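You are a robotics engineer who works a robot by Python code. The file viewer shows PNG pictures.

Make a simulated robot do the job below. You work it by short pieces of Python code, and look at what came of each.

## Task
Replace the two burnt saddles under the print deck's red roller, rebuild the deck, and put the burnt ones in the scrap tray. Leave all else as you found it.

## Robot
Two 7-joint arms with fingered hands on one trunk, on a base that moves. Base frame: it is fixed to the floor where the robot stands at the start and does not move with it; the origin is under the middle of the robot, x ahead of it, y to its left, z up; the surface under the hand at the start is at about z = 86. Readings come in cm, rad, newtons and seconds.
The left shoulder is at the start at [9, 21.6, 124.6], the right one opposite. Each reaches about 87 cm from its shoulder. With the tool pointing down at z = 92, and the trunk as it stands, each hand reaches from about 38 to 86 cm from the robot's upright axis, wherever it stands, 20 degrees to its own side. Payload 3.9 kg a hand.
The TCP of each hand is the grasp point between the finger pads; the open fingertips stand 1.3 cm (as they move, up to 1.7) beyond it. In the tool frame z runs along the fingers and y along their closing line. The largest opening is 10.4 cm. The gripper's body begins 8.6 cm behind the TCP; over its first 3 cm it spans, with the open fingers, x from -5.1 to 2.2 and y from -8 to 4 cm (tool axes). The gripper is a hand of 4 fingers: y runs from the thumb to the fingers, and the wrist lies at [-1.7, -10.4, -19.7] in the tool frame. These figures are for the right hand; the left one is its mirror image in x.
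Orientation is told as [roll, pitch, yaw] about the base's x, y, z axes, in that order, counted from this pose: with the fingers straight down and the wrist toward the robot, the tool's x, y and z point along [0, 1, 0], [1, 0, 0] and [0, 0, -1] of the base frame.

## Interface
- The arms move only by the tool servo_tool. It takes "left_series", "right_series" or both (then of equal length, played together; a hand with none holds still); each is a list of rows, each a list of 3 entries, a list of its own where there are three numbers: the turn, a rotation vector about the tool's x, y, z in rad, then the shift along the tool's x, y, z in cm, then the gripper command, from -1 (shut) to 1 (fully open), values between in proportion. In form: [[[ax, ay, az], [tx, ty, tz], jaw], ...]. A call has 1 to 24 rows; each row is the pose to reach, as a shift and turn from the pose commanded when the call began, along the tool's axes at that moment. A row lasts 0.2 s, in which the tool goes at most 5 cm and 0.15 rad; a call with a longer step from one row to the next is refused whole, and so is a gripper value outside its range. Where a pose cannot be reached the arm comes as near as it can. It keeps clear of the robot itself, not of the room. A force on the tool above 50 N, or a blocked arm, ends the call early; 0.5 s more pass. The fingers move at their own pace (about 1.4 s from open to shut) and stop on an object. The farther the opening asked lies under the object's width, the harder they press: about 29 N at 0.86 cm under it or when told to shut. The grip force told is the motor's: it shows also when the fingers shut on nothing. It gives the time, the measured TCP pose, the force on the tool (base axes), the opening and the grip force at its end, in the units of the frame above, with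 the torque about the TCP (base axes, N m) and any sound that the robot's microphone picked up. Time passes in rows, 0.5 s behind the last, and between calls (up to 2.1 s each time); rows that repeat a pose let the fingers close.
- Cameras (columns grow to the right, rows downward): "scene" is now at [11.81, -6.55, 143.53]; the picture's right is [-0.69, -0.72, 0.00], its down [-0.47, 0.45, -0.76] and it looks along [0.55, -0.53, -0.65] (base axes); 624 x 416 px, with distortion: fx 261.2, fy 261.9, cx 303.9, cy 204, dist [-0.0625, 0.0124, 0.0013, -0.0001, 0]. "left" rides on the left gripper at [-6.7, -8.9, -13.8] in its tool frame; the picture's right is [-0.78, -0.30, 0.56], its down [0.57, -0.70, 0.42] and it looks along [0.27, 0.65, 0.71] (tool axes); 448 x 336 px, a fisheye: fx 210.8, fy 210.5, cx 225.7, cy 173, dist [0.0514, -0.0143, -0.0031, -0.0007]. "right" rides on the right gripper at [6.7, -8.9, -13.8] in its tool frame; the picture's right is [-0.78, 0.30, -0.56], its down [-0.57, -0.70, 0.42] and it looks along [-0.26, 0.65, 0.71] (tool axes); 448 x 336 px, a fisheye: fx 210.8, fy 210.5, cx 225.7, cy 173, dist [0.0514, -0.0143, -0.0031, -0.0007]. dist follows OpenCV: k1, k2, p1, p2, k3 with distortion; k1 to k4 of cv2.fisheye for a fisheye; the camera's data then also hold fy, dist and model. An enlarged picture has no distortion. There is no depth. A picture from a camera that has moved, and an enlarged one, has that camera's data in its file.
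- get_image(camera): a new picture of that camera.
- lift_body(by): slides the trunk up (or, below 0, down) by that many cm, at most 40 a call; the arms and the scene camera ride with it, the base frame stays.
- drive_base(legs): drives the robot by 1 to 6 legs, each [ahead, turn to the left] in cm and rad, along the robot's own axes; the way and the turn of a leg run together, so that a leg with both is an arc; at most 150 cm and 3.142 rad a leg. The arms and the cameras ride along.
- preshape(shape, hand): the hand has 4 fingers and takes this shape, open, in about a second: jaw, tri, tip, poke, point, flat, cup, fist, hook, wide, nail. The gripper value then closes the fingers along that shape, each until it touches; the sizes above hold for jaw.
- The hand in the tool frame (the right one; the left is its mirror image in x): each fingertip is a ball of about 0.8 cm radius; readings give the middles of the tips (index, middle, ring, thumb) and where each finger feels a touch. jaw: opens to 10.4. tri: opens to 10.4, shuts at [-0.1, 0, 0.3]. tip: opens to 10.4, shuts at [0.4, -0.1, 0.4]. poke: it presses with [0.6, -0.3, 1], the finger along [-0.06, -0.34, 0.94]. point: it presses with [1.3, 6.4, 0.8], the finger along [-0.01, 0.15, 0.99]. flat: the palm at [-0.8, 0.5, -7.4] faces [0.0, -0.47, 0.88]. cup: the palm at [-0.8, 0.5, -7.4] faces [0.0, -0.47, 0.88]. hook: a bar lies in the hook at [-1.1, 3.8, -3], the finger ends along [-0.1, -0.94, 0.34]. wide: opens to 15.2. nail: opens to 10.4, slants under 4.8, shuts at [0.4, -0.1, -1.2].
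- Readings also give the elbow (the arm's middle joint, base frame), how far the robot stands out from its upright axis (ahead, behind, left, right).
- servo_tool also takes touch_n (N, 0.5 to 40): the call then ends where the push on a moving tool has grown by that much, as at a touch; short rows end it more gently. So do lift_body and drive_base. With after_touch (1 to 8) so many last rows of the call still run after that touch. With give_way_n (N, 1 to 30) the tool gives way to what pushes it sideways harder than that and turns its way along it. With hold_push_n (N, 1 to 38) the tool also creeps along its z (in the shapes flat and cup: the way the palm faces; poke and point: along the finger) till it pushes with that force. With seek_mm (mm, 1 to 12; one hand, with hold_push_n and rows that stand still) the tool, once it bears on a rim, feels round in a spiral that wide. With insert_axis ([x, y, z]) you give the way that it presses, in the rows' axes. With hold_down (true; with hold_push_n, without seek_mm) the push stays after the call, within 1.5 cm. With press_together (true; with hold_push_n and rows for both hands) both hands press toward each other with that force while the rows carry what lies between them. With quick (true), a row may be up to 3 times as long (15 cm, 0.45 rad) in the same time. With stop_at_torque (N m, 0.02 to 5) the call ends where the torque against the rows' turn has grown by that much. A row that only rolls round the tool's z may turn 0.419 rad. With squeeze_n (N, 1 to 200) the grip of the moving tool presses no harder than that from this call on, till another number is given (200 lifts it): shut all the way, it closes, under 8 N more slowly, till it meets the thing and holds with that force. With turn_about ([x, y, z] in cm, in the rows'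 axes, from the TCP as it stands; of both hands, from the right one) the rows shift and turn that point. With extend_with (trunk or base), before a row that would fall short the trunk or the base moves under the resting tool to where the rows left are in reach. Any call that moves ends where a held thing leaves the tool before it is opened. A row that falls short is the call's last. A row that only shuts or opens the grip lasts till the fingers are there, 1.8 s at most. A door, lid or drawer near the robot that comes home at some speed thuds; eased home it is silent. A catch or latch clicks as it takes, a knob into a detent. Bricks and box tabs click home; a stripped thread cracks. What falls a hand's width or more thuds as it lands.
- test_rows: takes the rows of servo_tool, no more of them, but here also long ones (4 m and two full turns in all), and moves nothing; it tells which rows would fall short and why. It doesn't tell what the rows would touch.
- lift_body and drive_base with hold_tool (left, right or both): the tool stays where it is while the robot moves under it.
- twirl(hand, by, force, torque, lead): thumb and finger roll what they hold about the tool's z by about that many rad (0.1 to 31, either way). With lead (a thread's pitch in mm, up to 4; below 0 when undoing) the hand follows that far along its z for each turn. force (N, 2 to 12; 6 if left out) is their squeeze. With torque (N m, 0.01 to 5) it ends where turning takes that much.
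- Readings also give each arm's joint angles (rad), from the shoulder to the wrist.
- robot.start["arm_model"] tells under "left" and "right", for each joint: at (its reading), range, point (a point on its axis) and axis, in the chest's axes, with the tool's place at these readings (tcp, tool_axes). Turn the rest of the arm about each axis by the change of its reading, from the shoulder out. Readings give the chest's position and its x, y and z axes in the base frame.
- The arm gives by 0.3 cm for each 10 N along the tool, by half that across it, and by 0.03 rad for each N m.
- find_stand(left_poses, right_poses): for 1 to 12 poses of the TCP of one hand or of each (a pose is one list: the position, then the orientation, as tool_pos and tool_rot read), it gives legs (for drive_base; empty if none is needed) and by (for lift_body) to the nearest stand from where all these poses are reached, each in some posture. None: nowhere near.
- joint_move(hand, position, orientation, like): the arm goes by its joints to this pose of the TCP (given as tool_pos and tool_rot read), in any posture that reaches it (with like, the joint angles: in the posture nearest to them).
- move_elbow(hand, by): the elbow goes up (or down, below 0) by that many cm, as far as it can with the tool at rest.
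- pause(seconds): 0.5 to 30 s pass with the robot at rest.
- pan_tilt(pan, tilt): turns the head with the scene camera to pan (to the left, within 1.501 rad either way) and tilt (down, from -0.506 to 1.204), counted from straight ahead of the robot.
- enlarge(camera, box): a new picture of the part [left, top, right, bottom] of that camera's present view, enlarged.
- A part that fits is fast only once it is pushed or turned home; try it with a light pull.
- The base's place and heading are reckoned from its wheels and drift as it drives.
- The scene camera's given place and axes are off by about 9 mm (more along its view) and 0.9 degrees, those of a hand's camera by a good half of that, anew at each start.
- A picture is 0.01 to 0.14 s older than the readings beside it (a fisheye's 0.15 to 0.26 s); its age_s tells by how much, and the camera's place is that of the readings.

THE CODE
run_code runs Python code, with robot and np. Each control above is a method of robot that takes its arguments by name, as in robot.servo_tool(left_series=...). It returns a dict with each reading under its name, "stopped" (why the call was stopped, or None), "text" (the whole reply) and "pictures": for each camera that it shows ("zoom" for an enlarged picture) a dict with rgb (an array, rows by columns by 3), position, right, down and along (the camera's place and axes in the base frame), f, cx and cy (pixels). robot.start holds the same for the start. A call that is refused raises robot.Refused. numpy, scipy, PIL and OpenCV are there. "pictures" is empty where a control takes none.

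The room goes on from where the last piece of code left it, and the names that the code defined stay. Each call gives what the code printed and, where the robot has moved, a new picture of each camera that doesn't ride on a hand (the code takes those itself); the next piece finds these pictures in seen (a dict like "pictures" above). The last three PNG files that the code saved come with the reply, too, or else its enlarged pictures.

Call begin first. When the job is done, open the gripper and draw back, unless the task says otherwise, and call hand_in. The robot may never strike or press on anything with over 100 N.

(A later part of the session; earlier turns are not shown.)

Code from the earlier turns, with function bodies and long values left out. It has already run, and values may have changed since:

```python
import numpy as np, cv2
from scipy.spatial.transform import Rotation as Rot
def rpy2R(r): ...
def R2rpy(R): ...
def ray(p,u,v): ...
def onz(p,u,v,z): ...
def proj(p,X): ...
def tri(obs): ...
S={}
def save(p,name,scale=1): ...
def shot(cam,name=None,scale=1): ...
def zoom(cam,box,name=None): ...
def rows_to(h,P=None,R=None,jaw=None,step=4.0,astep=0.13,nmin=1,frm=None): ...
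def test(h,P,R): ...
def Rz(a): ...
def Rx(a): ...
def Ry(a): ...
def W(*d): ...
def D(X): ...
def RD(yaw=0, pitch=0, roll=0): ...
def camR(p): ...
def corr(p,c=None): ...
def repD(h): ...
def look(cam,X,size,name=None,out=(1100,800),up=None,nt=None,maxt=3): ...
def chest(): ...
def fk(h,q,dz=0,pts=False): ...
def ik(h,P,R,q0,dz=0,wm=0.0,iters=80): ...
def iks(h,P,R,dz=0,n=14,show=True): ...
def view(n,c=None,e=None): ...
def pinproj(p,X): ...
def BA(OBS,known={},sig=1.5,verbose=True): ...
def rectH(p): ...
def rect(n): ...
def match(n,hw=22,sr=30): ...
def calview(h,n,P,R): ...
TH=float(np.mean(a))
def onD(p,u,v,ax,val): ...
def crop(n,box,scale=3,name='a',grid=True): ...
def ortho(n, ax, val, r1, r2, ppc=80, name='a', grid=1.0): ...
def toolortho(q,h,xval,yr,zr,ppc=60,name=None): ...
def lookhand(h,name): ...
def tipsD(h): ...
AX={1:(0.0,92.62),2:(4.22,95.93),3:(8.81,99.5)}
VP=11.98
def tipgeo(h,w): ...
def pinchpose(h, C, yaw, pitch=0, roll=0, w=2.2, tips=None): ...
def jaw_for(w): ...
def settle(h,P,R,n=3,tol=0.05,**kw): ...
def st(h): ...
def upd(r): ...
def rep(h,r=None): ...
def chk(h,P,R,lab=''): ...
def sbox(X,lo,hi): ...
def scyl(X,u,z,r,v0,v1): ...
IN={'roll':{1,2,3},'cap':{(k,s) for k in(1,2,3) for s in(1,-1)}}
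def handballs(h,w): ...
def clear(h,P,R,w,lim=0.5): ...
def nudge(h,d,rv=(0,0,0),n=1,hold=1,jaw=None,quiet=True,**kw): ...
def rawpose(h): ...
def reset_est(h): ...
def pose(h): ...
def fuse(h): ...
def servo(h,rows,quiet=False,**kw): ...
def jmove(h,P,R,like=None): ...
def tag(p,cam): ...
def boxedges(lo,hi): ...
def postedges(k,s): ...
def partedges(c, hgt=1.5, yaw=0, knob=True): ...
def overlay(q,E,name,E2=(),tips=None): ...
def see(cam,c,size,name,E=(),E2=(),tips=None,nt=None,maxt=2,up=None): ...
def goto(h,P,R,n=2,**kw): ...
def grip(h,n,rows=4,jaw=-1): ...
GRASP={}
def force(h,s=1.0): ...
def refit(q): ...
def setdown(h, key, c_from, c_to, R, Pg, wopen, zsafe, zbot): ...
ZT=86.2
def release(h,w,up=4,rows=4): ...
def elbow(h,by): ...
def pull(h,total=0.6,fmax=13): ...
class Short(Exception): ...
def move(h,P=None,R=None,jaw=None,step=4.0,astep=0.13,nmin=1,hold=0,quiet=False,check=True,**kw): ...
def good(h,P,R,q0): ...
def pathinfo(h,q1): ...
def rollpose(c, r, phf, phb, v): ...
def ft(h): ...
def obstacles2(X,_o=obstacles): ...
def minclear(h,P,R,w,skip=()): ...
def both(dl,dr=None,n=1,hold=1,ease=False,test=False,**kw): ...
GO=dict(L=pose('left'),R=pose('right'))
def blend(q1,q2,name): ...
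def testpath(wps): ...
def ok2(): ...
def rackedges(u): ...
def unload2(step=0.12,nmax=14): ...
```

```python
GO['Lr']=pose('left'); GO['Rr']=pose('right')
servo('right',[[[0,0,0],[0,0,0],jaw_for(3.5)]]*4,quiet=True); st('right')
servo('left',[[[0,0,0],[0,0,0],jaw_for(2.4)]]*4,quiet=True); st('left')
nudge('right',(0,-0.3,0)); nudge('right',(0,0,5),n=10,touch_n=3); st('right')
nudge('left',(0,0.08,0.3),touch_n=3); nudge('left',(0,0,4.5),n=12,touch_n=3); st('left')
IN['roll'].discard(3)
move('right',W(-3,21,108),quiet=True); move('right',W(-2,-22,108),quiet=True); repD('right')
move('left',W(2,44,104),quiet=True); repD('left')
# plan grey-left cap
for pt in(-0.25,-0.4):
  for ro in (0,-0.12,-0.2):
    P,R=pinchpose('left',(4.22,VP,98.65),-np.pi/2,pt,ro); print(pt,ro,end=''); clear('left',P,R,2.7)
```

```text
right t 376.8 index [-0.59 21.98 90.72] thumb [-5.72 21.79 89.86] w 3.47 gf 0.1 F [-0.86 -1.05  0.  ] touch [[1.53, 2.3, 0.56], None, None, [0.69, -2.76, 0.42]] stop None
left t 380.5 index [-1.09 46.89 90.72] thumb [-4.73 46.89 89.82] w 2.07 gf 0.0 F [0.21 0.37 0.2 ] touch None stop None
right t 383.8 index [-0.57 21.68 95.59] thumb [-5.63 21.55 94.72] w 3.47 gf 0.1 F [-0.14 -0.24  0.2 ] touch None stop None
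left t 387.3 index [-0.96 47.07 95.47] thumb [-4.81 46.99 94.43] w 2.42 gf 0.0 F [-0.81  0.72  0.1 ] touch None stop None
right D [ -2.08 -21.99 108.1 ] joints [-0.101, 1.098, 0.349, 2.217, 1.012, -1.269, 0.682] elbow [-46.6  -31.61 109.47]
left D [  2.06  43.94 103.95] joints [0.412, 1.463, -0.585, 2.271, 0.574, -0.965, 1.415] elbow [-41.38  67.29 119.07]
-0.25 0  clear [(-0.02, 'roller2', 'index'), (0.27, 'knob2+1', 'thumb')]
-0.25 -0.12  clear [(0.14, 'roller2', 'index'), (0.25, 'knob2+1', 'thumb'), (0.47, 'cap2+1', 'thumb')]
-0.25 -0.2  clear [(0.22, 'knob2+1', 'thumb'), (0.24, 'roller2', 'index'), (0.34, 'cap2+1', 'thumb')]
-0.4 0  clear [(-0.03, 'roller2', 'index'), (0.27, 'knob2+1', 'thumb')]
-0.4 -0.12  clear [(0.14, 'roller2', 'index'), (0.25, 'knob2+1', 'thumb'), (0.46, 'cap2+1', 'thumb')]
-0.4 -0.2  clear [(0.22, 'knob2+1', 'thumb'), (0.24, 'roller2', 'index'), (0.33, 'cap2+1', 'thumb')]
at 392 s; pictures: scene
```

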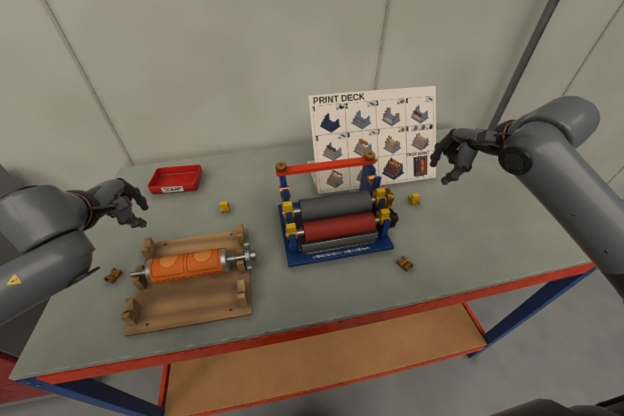

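```python
def postedges(k,s):
    u,z=AX[k]; zt=z+1.58; f={1:-2.5,2:2.12,3:6.5}[k]; b={1:2.12,2:6.5,3:12.55}[k]; E=[]
    for u0,u1 in((f,u-1.45),(u+1.45,b)):
        c=[np.array([a,s*VP+v,zt]) for a,v in((u0,-.79),(u1,-.79),(u1,.79),(u0,.79))]; E+=[(c[i],c[(i+1)%4]) for i in range(4)]
    for v in(-.79,.79): E.append((np.array([f,s*VP+v,zt]),np.array([f,s*VP+v,zt-2.5])))
    return E
P,R=pinchpose('left',(4.22,VP+0.05,98.55),-np.pi/2,-0.3,-0.12); clear('left',P,R,2.8)
move('left',W(4,22,106),R,quiet=True,jaw=jaw_for(2.8)); move('left',P+[0,0,6],R,quiet=True); goto('left',P+[0,0,3],R); goto('left',P+[0,0,2],R); st('left'); repD('left')
see('left',(4.22,12,99.5),10,'a',postedges(2,1),partedges(np.array([4.22,VP,96.0])),tips='left')
see('scene',(4.22,12,99.5),12,'b',postedges(2,1),tips='left',nt=1)
```

```text
clear [(0.11, 'roller2', 'index'), (0.29, 'knob2+1', 'index'), (0.47, 'cap2+1', 'thumb')]
left t 398.6 index [  4.18   9.81 100.8 ] thumb [  4.11  14.29 100.2 ] w 2.75 gf 0.1 F [ 0.2  -0.36 -0.7 ] touch None stop None
left D [  4.5   12.16 100.97] joints [1.152, 0.813, -1.127, 1.838, 1.269, -0.714, -0.204] elbow [-22.75  53.5  117.15]
at 399 s; pictures: scene, a.png, b.png
```

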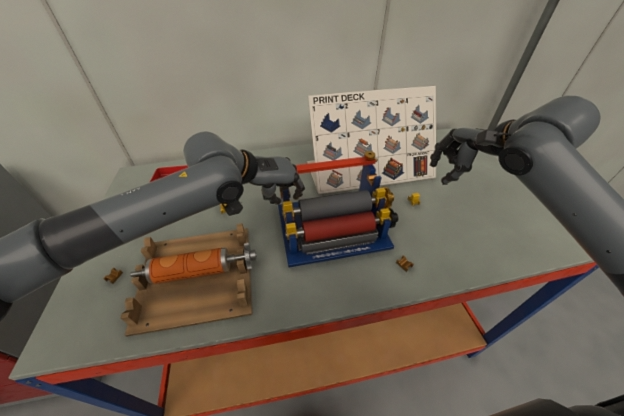

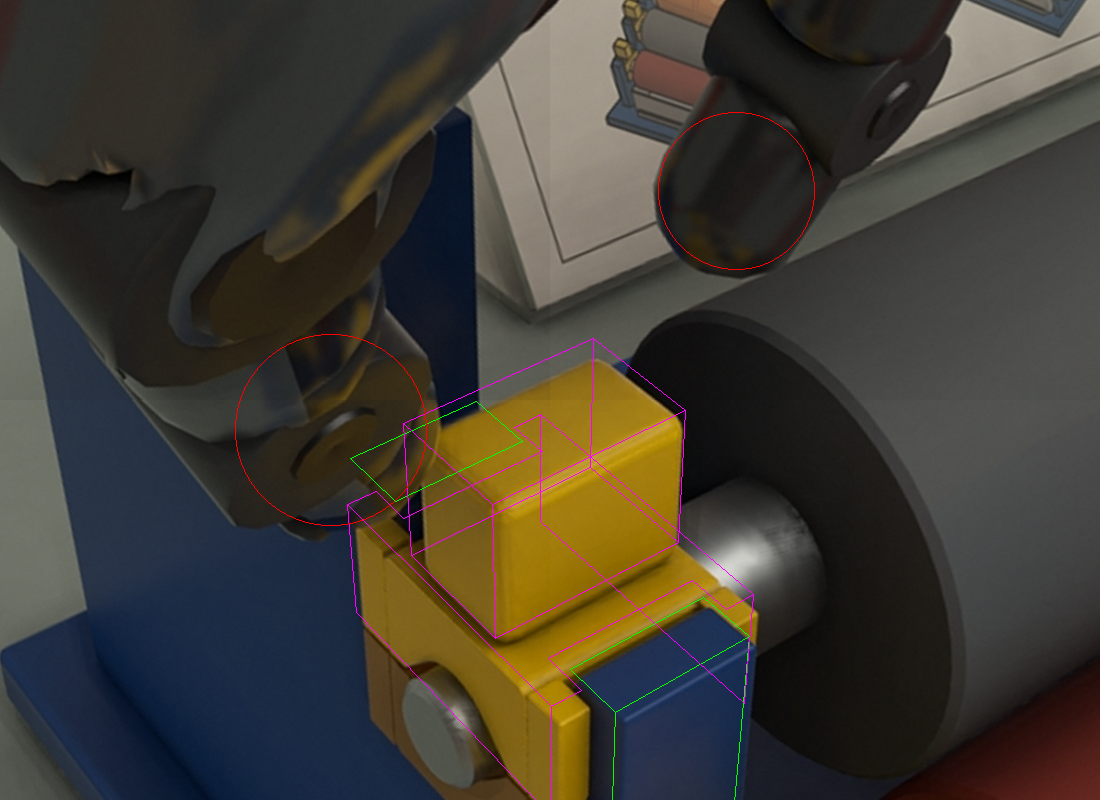

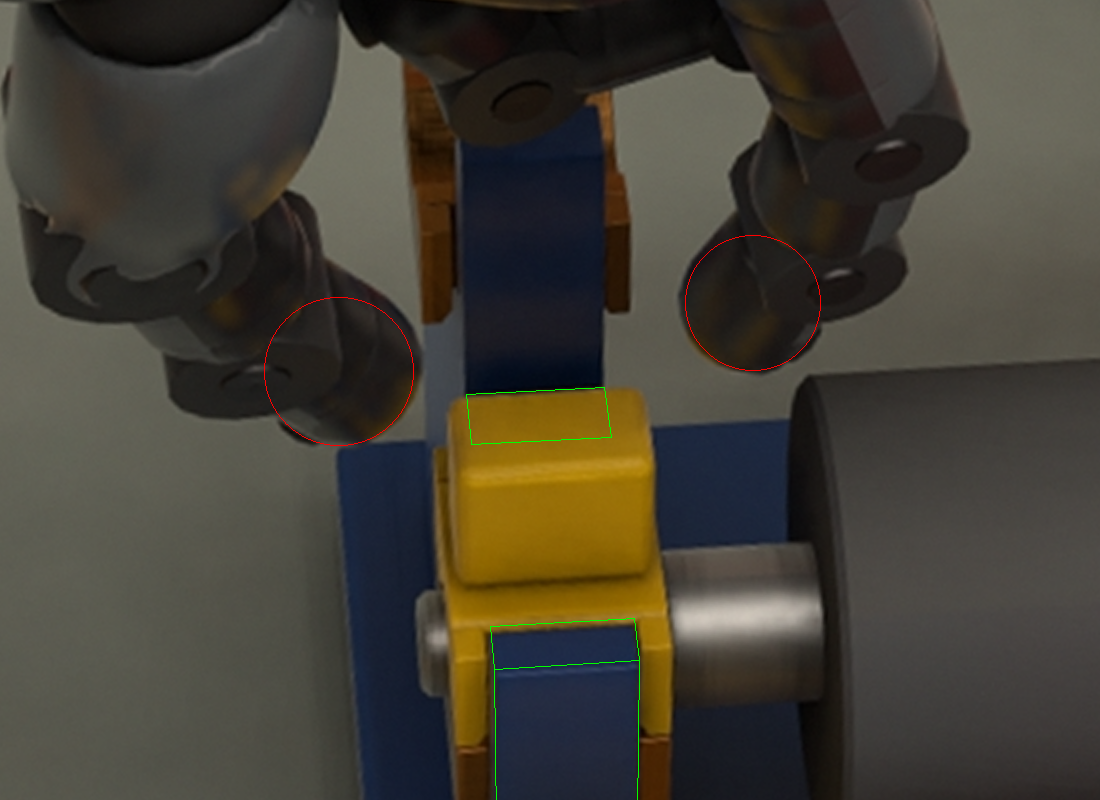

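```python
move('left',P,R,step=0.25,hold=1,touch_n=2.5); st('left')
if not S['stopped']:
    nudge('left',(0,-0.05,0))
    grip('left',12); GRASP[(2,1)]=dict(pose=pose('left'),tips=S['left_fingertips'])
    if pull('left'):
        grip('left',8,rows=2); nudge('left',(0,0,2.2),n=8,touch_n=4); st('left')
see('left',(4.22,12,99.5),10,'a',postedges(2,1),tips='left')
see('scene',(4.22,12,99.5),12,'b',postedges(2,1),tips='left',nt=1)
```

```text
left t 400.9 D [ 4.53 12.16 98.96] F [-0.15  0.17 -0.5 ] w 2.75 gf 0.1 touch None stop None
left t 400.9 index [ 4.21  9.94 98.71] thumb [ 4.13 14.3  98.18] w 2.75 gf 0.1 F [-0.15  0.17 -0.5 ] touch None stop None
   !! heard: pop
left t 403.3 index [ 4.2  10.44 98.81] thumb [ 4.39 13.68 98.3 ] w 1.89 gf 12.3 F [-0.56  2.13 -0.2 ] touch [[-0.77, 1.0, 0.27], None, None, [0.01, -1.15, 0.33]] stop None
   [ 4.59 12.03 99.02] [-0.36  1.35 -0.7 ] 1.89 11.8
   [ 4.54 12.15 99.25] [-0.59  2.64 -0.3 ] 1.89 11.8
   [ 4.58 11.93 99.21] [-0.26  1.38 -0.6 ] 1.83 11.8
   [ 4.61 12.03 99.31] [ 0.72  2.36 -0.7 ] 1.83 11.8
   [ 4.66 12.15 99.47] [ 0.72  2.36 -0.6 ] 1.82 11.6
at 407 s; pictures: scene, a.png, b.png
```

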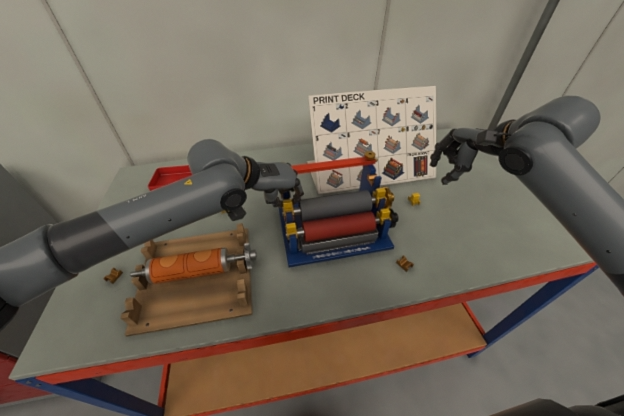

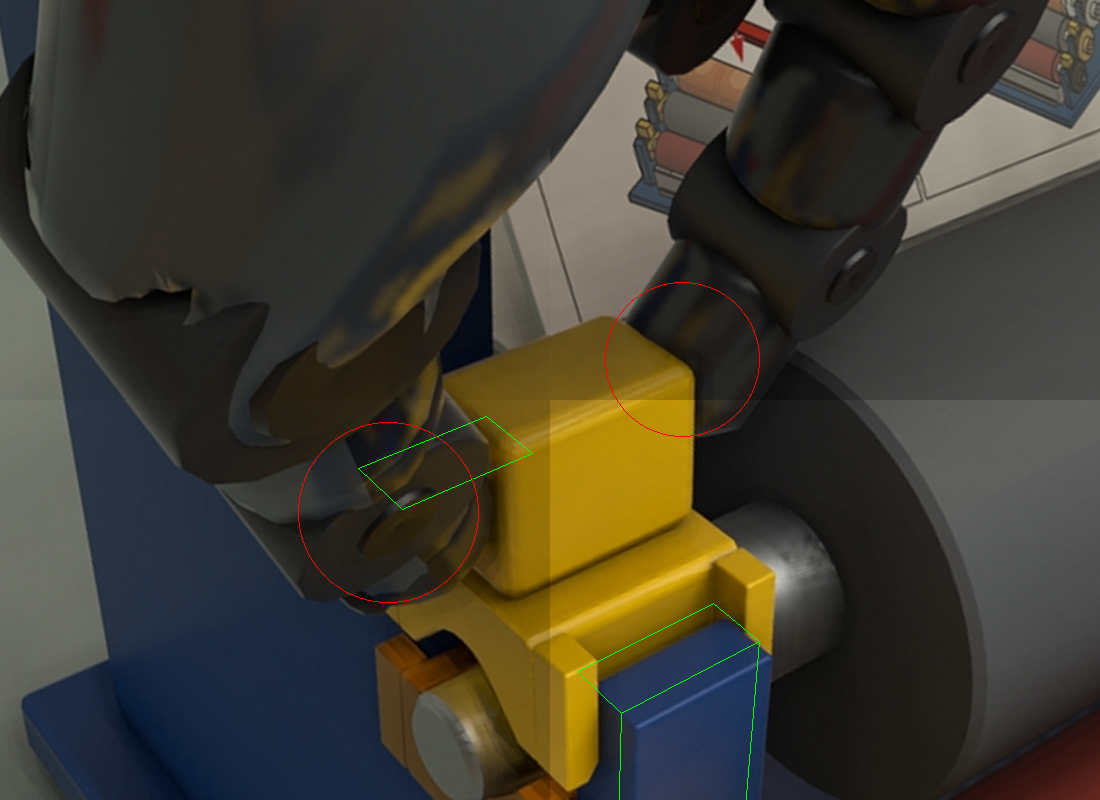

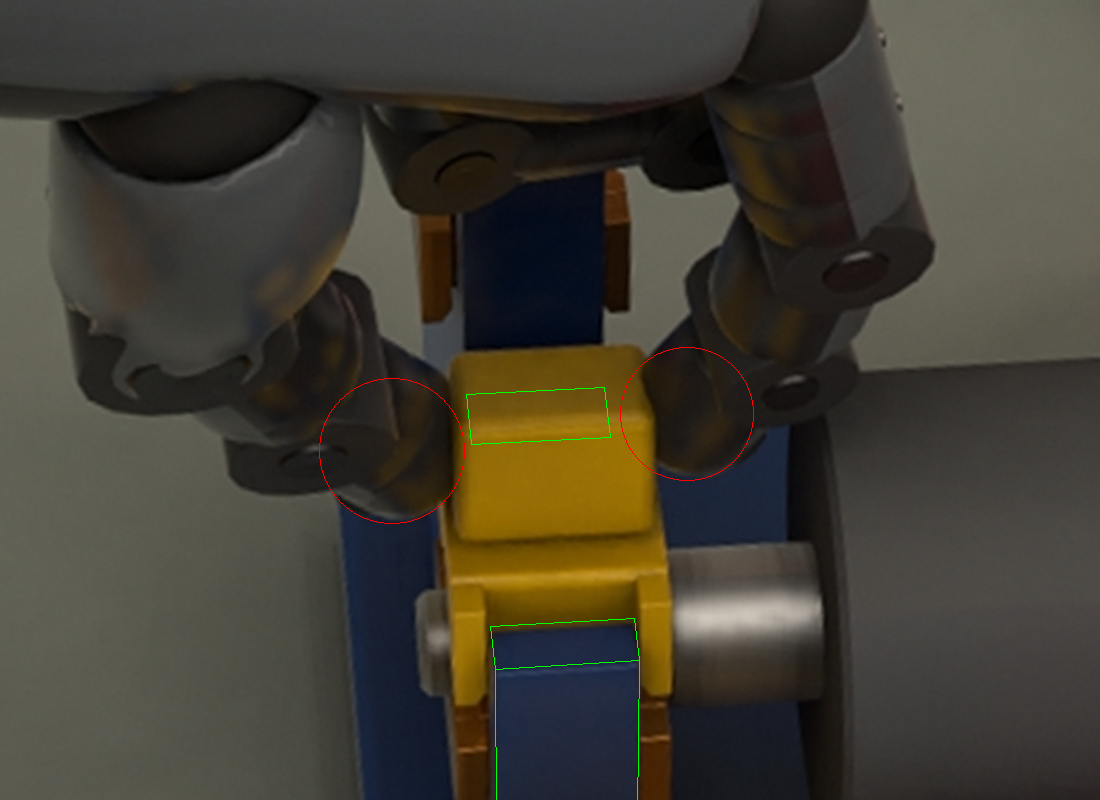

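```python
grip('left',8,rows=2); nudge('left',(0,0.05,1.8),n=8,touch_n=4); st('left')
setdown('left',(2,1),(4.22,VP),(-11,3),R,GRASP[(2,1)]['pose'][0],2.8,103,96.0)
repD('left')
see('left',(-11,3,88),10,'a',partedges(np.array([-11,3,ZT])),nt=1)
```

```text
left t 407.6 index [ 4.25 10.38 99.15] thumb [ 4.3  13.74 98.8 ] w 1.74 gf 8.1 F [-0.55  1.3  -0.3 ] touch [[-0.77, 0.94, 0.23], None, None, [-0.09, -1.24, 0.43]] stop None
left t 409.7 index [  4.29  10.43 100.96] thumb [  4.35  13.71 100.64] w 1.8 gf 8.4 F [-0.51  0.38 -0.6 ] touch [[-0.66, 1.04, 0.31], None, None, [-0.08, -1.12, 0.26]] stop None
left t 418.7 D [-10.77   3.06  89.12] F [ 0.27 -0.65  1.6 ] w 1.69 gf 7.2 touch [[-0.64, 1.0, 0.35], None, None, [-0.12, -1.19, 0.4]] stop stopped in row 18 (left hand): the force on the tool changed by as much as was asked; the commanded pose now lies on the row's line, as far along as the tool got
left t 418.7 index [-11.1    1.36  88.81] thumb [-11.05   4.74  88.45] w 1.69 gf 7.2 F [ 0.27 -0.65  1.6 ] touch [[-0.64, 1.0, 0.35], None, None, [-0.12, -1.19, 0.4]] stop stopped in row 18 (left hand): the force on the tool changed by as much as was asked; the commanded pose now lies on the row's line, as far along as the tool got
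dz at touch -0.04245830893471236
left D [-10.77   3.06  89.12] joints [0.869, 0.59, -1.374, 2.012, 0.415, -0.752, 0.363] elbow [-25.66  49.89 106.92]
at 419 s; pictures: scene, a.png
```

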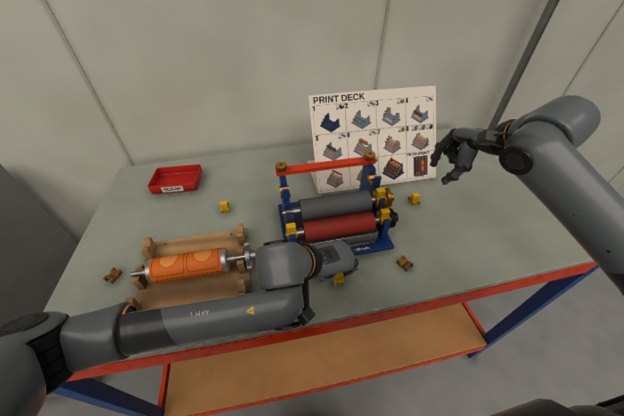

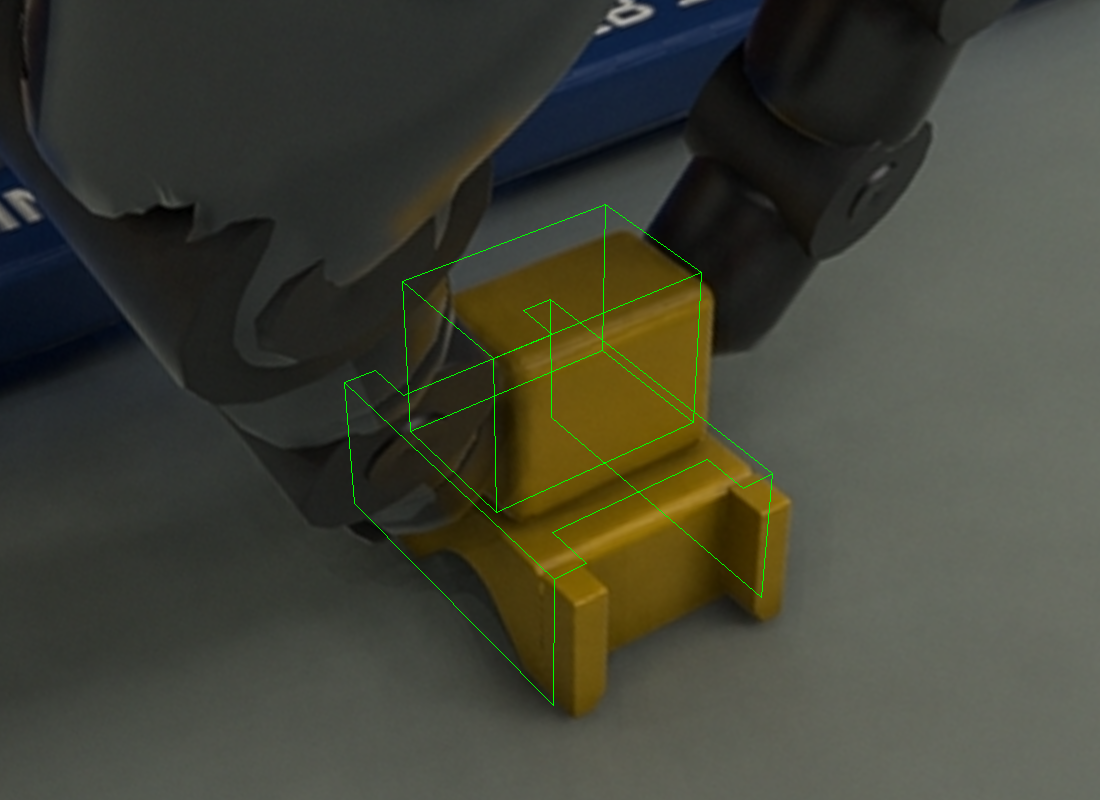

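```python
release('left',3.0)
IN['cap'].discard((2,1))
move('left',W(-8,3,106),quiet=True)
for ro in(-0.1,-0.16,-0.22):
  for pt in(-0.3,-0.5):
    P,R=pinchpose('left',(4.22,-VP,99.15),-np.pi/2,pt,ro); print(ro,pt,end=''); clear('left',P,R,2.4)
P,R=pinchpose('left',(4.22,-VP,99.15),-np.pi/2,-0.45,-0.18)
move('left',P+[0,0,6],R,quiet=True,jaw=jaw_for(2.5)); goto('left',P+[0,0,3],R); goto('left',P+[0,0,1.3],R); st('left'); repD('left')
see('left',(4.22,-12,99.5),10,'a',postedges(2,-1),partedges(np.array([4.22,-VP,96.0])),tips='left')
see('scene',(4.22,-12,99.5),12,'b',postedges(2,-1),tips='left',nt=1)
```

```text
left t 420.4 index [-11.09   0.68  88.97] thumb [-11.11   5.38  88.39] w 3.1 gf 0.1 F [ 0.69  1.32 -0.7 ] touch None stop None
-0.1 -0.3  clear [(-0.16, 'gear2', 'index'), (0.09, 'roller2', 'thumb'), (0.12, 'knob2-1', 'index')]
-0.1 -0.5  clear [(-0.16, 'gear2', 'index'), (0.06, 'roller2', 'thumb'), (0.12, 'knob2-1', 'index')]
-0.16 -0.3  clear [(-0.04, 'gear2', 'index'), (-0.01, 'roller2', 'thumb'), (0.13, 'knob2-1', 'thumb')]
-0.16 -0.5  clear [(-0.04, 'gear2', 'index'), (-0.03, 'roller2', 'thumb'), (0.13, 'knob2-1', 'thumb')]
-0.22 -0.3  clear [(-0.1, 'roller2', 'thumb'), (0.07, 'gear2', 'index'), (0.11, 'knob2-1', 'thumb')]
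-0.22 -0.5  clear [(-0.14, 'roller2', 'thumb'), (0.07, 'gear2', 'index'), (0.11, 'knob2-1', 'thumb')]
left t 428.0 index [  4.2  -14.05 100.73] thumb [  4.23  -9.88 100.02] w 2.32 gf 0.1 F [ 0.78 -0.21 -0.2 ] touch None stop None
left D [  4.44 -11.84 100.91] joints [1.323, 0.131, -1.271, 1.293, 0.754, -0.616, 0.185] elbow [-19.45  33.95 115.13]
at 428 s; pictures: scene, a.png, b.png
```

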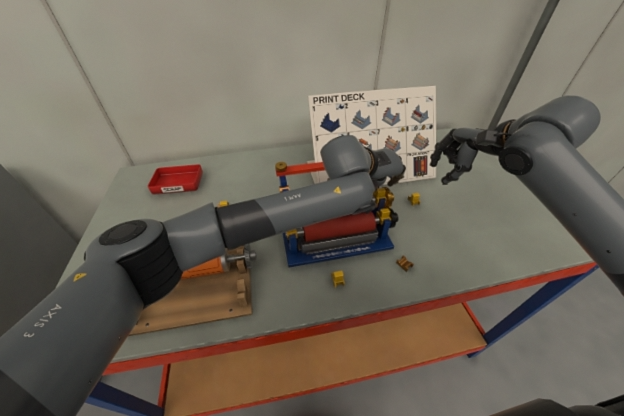

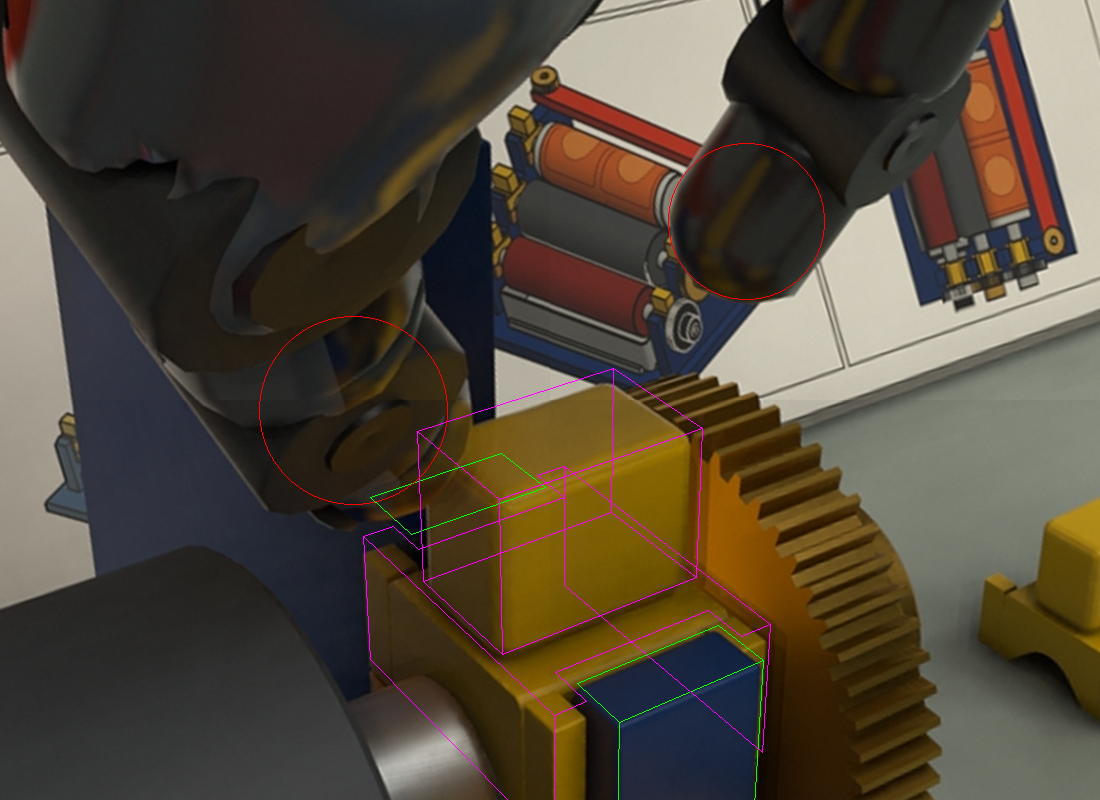

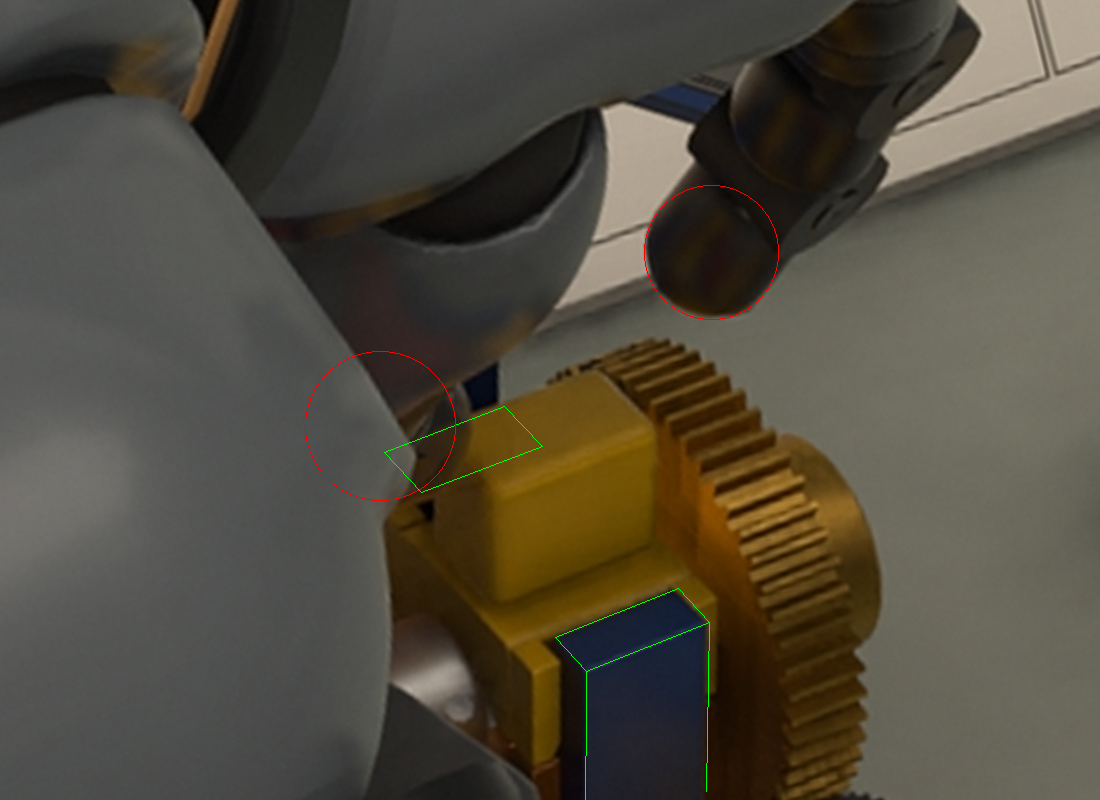

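```python
move('left',P+[0,0,-0.5],R,step=0.1,touch_n=2.0); st('left'); print(D(pose('left')[0])-D(P))
see('left',(4.22,-12,99.2),8,'a',postedges(2,-1),tips='left')
see('scene',(4.22,-12,99.2),10,'b',postedges(2,-1),tips='left',nt=1)
```

```text
left t 432.1 D [  4.26 -11.94  99.66] F [-0.71 -1.63  1.2 ] w 2.38 gf 0.0 touch [[-1.01, 2.08, 1.21], None, None, [-0.09, -2.69, 0.09]] stop stopped in row 18 (left hand): the force on the tool changed by as much as was asked; the commanded pose now lies on the row's line, as far along as the tool got
left t 432.1 index [  4.02 -14.15  99.48] thumb [ 4.06 -9.99 98.76] w 2.38 gf 0.0 F [-0.71 -1.63  1.2 ] touch [[-1.01, 2.08, 1.21], None, None, [-0.09, -2.69, 0.09]] stop stopped in row 18 (left hand): the force on the tool changed by as much as was asked; the commanded pose now lies on the row's line, as far along as the tool got
[-0.18 -0.13  0.07]
at 432 s; pictures: scene, a.png, b.png
```

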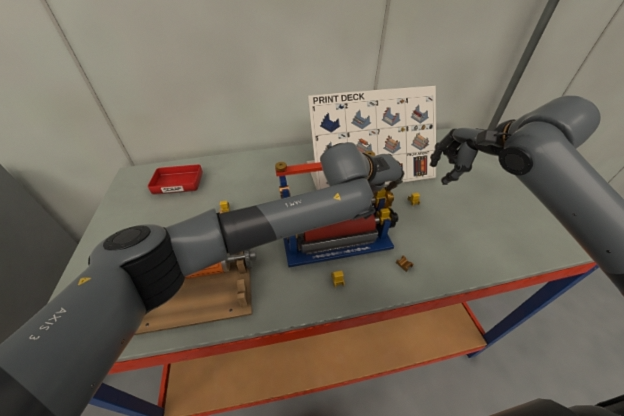

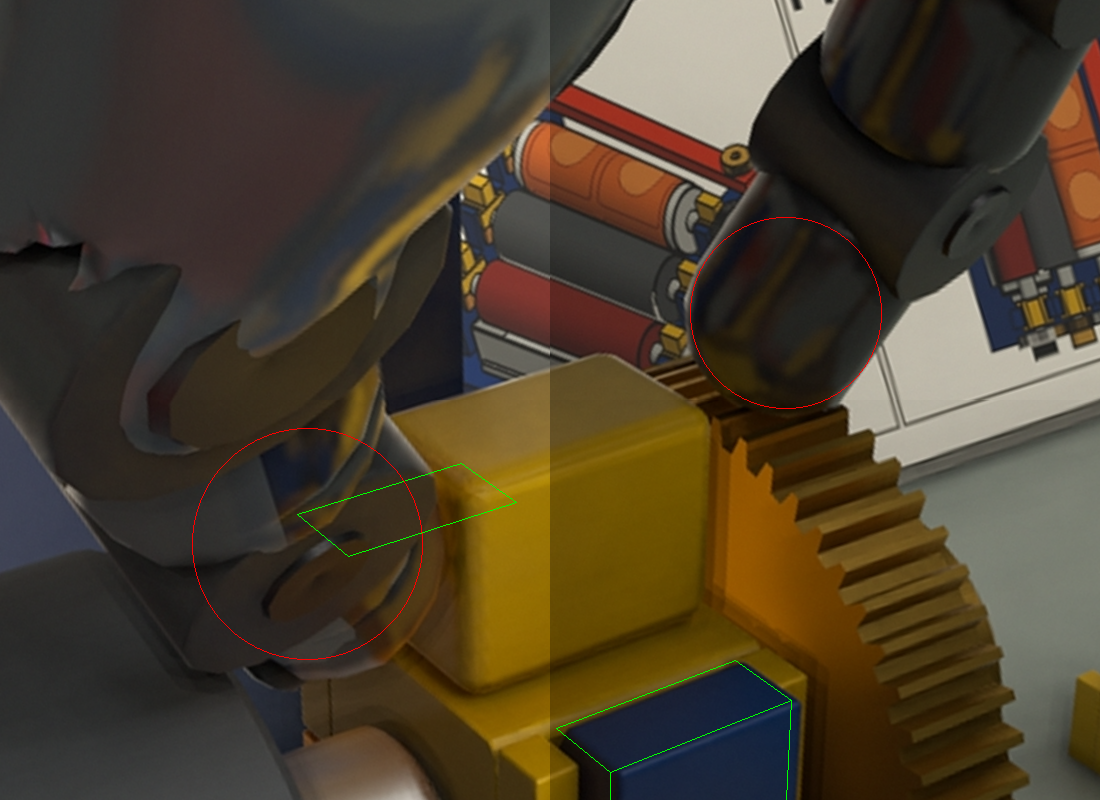

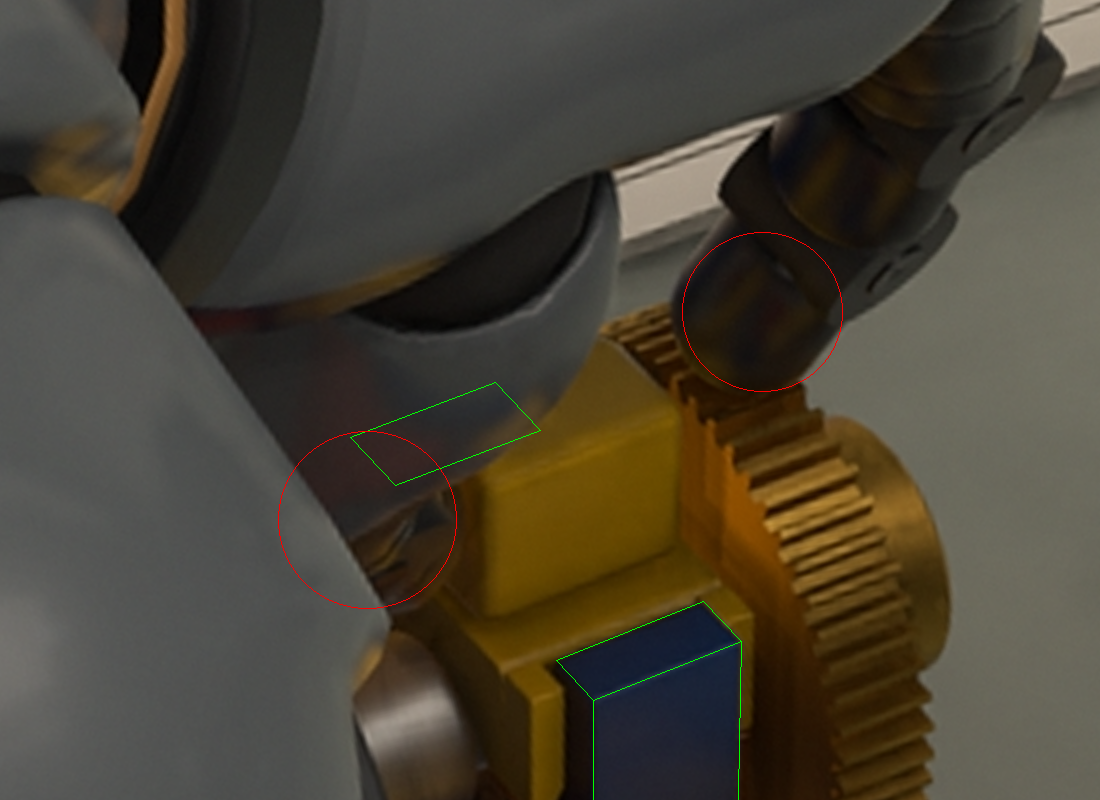

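```python
nudge('left',(0.08,0,0))
grip('left',6); print(S['left_fingertips'])
see('left',(4.22,-12,99.2),8,'a',postedges(2,-1),tips='left')
see('scene',(4.22,-12,99.2),10,'b',postedges(2,-1),tips='left',nt=1)
```

```text
!! heard: pop
left t 438.7 index [  4.36 -14.17  99.41] thumb [  4.24 -10.31  98.91] w 2.35 gf 6.2 F [-0.04 -3.01  1.2 ] touch [[-0.97, 1.96, 1.22], None, None, [-0.25, -1.13, 0.42]] stop None
[[-0.8, 1.96, 0.49], [1.09, -0.23, -5.66], [3.03, -0.53, -6.35], [-0.02, -1.84, 0.16]]
at 442 s; pictures: scene, a.png, b.png
```

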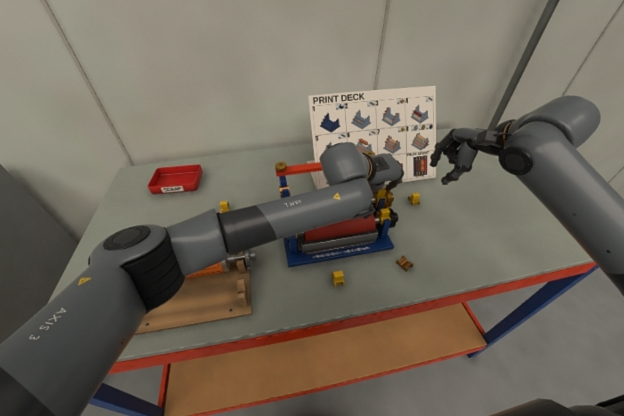

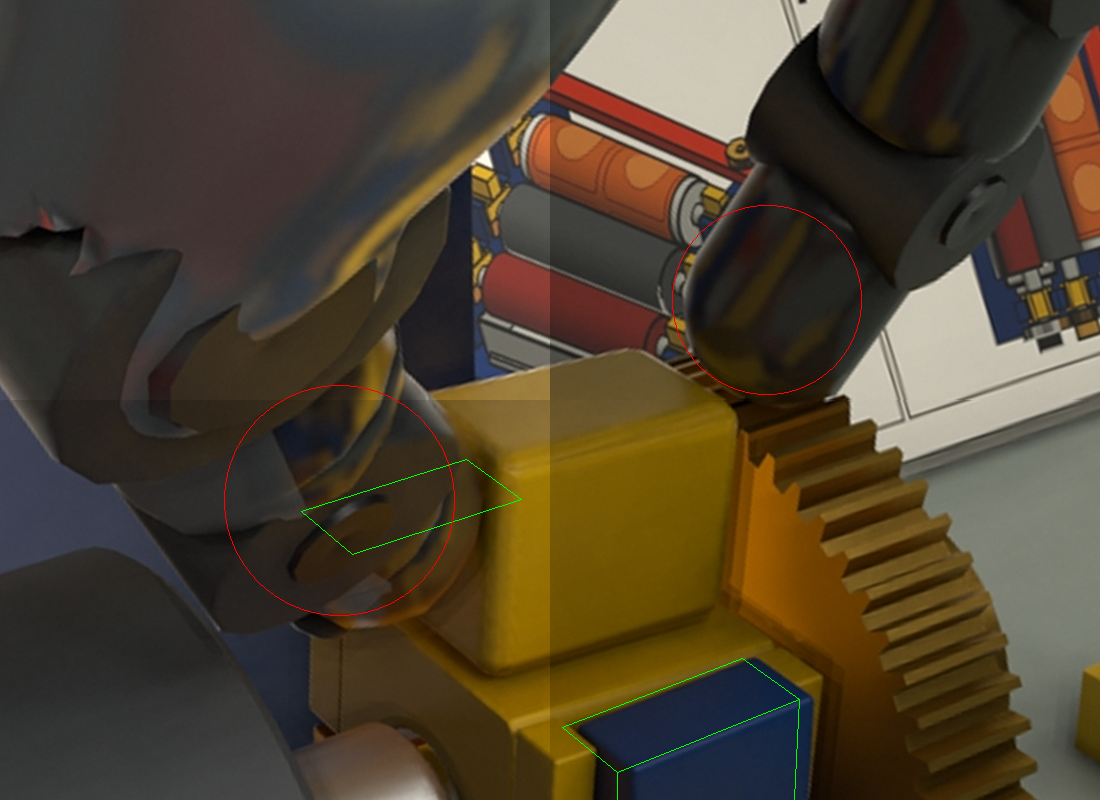

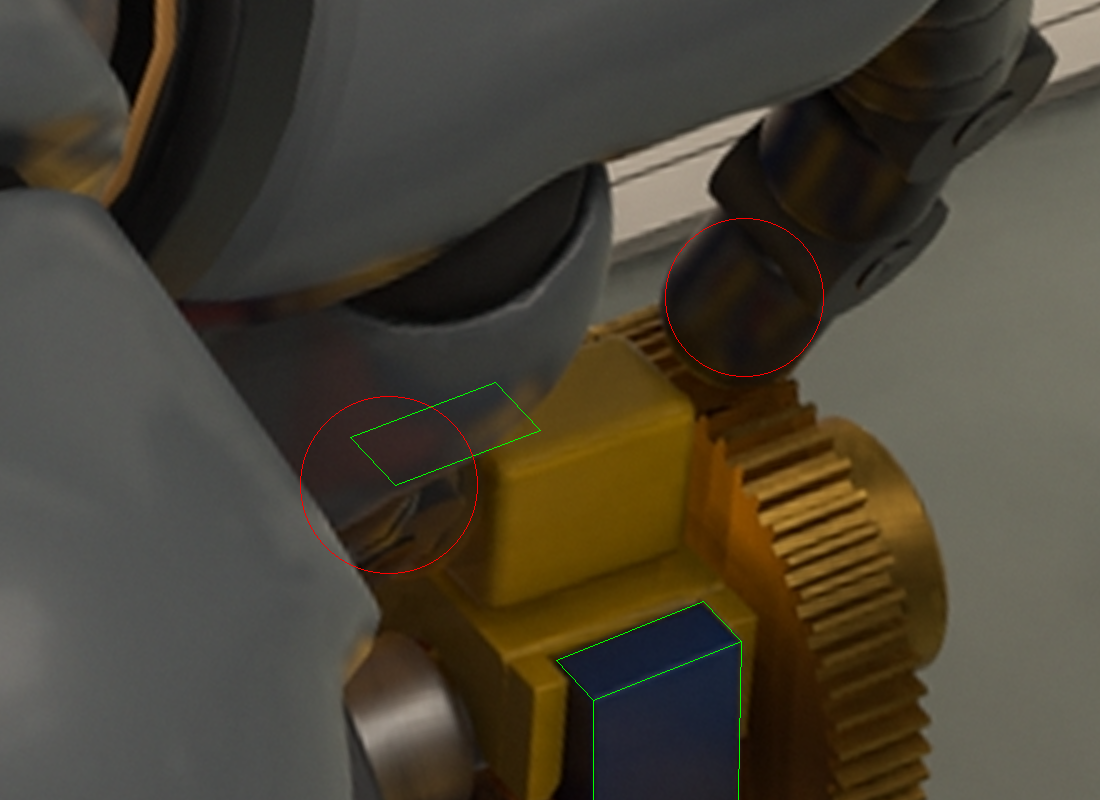

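```python
def pivot(h,pt,rv,d=(0,0,0),n=6,**kw):
    P0,R0_=pose(h); dR=Rot.from_rotvec(Rz(TH)@np.array(rv,float)).as_matrix(); c=W(pt)
    return move(h,c+dR@(P0-c)+Rz(TH)@np.array(d,float),dR@R0_,nmin=n,hold=1,quiet=True,check=False,**kw)
piv=tipsD('left')[0]
for i in range(3):
    pivot('left',piv,(0.06,0,0),touch_n=5); st('left')
    if S['stopped']: break
see('left',(4.22,-12,99.2),8,'a',postedges(2,-1),tips='left')
see('scene',(4.22,-12,99.2),10,'b',postedges(2,-1),tips='left',nt=1)
```

```text
left t 445.8 index [  4.38 -14.17  99.42] thumb [  4.25 -10.29  99.14] w 2.3 gf 6.0 F [ 0.4  -2.69  1.1 ] touch [[-0.95, 2.05, 1.35], None, None, [-0.22, -1.1, 0.35]] stop None
left t 447.8 index [  4.35 -14.18  99.42] thumb [  4.23 -10.29  99.37] w 2.3 gf 6.0 F [-0.06 -2.91  1.2 ] touch [[-0.86, 1.98, 1.3], None, None, [-0.22, -1.18, 0.28]] stop None
left t 449.6 index [  4.34 -14.18  99.4 ] thumb [  4.21 -10.29  99.58] w 2.3 gf 5.6 F [-0.12 -2.31  1.6 ] touch [[-0.84, 2.11, 1.3], None, None, [-0.31, -1.17, 0.43]] stop None
at 453 s; pictures: scene, a.png, b.png
```

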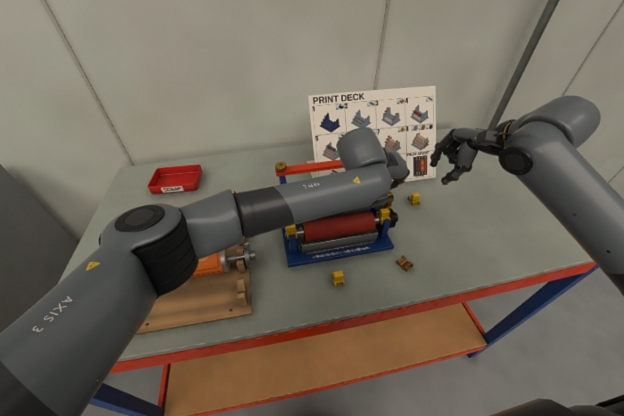

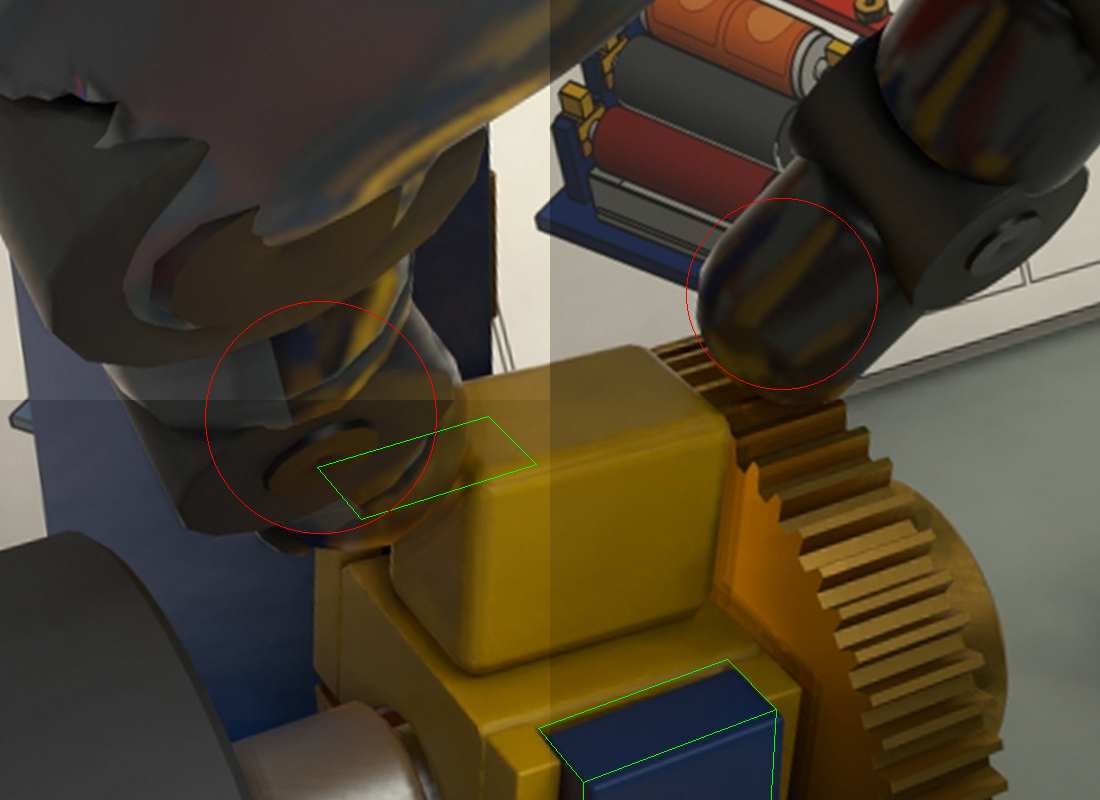

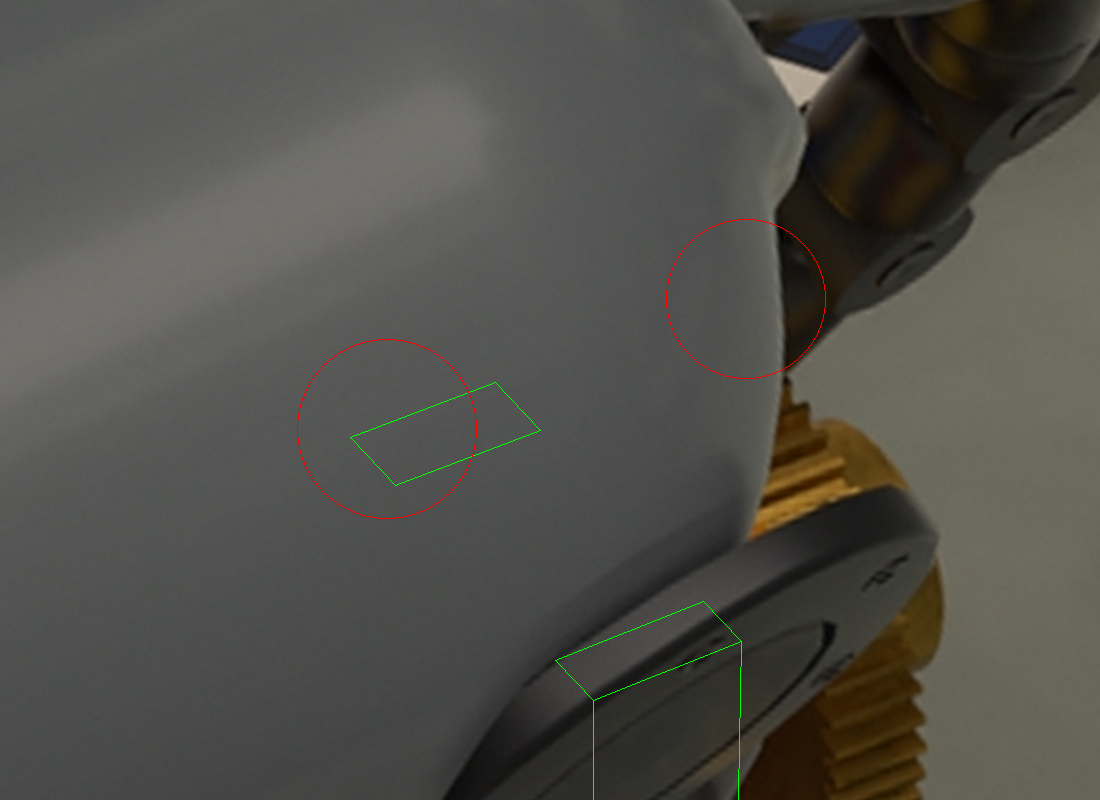

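```python
servo('left',[[[0,0,0],[0,0,0],jaw_for(3.0)]]*4,quiet=True); st('left')
nudge('left',(0,0,3),n=6,touch_n=3); move('left',W(2,4,108),quiet=True)
PLc,RLc=pinchpose('left',(4.22,-VP,98.72),-np.pi/2,-0.4,0.0)
def handdist(PL,RL,wl,PR,RR,wr):
    def balls(h,w):
        X,r,nm=handballs(h,w); s=1 if h=='right' else -1
        ex=[((-1.2*s,0.5,-9.5),3.2),((-1.4*s,-3,-12),3.6),((-1.6*s,-7,-16),3.8),((-1.7*s,-10.4,-19.7),5),((6.7*s,-8.9,-14.3),2.3)]
        return np.vstack([X,[e[0] for e in ex]]),np.r_[r,[e[1] for e in ex]],nm+['palm','palm','palm','wrist','cam']
    X,r,n1=balls('left',wl); Y,q,n2=balls('right',wr)
    d=np.linalg.norm((PL+X@RL.T)[:,None]-(PR+Y@RR.T)[None],axis=2)-r[:,None]-q[None]; i,j=np.unravel_index(d.argmin(),d.shape)
    return round(d.min(),1),n1[i],n2[j]
for ro in(0.5,0.7,0.9,1.1):
    Ph,Rh=pinchpose('right',(4.22,-15.2,95.85),0.06,0,ro,w=2.6)
    print(ro,handdist(PLc,RLc,2.6,Ph+Rz(TH)@[0,-1.3,0],Rh,2.4),handdist(PLc+[0,0,3],RLc,2.6,Ph+Rz(TH)@[0,-1.3,0],Rh,2.4),end=''); clear('right',Ph,Rh,3.3); chk('right',Ph,Rh)
see('scene',(4.22,-12,98),12,'b',postedges(2,-1),nt=1)
```

```text
left t 457.0 index [  4.32 -14.41  99.37] thumb [ 4.28 -9.74 99.33] w 2.9 gf 0.0 F [ 1.17 -0.52  0.8 ] touch [[-1.13, 2.18, 1.04], None, None, None] stop None
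0.5 (np.float64(2.6), 'index', 'thumb') (np.float64(2.3), 'palm', 'cam')  clear [(0.0, 'gear2', 'index'), (0.38, 'hub2', 'index')]
 right [ 0.16  1.27 -0.25  1.9   1.26 -0.83  0.78] err 0.00 0.000 margin 0.61
0.7 (np.float64(2.7), 'index', 'index') (np.float64(4.2), 'index', 'cam')  clear [(0.02, 'gear2', 'index'), (0.38, 'hub2', 'index')]
 right [ 0.1   1.05 -0.05  1.81  1.39 -0.93  0.6 ] err 0.00 0.000 margin 0.70
0.9 (np.float64(2.7), 'index', 'index') (np.float64(5.1), 'index', 'index')  clear [(0.04, 'gear2', 'index'), (0.38, 'hub2', 'index')]
 right [ 0.1   0.86  0.1   1.71  1.49 -1.05  0.48] err 0.00 0.000 margin 0.80
1.1 (np.float64(2.7), 'index', 'index') (np.float64(5.1), 'index', 'index')  clear [(0.06, 'gear2', 'index'), (0.38, 'hub2', 'index')]
 right [ 0.13  0.72  0.22  1.61  1.59 -1.15  0.39] err 0.00 0.000 margin 0.86
at 460 s; pictures: scene, b.png
```

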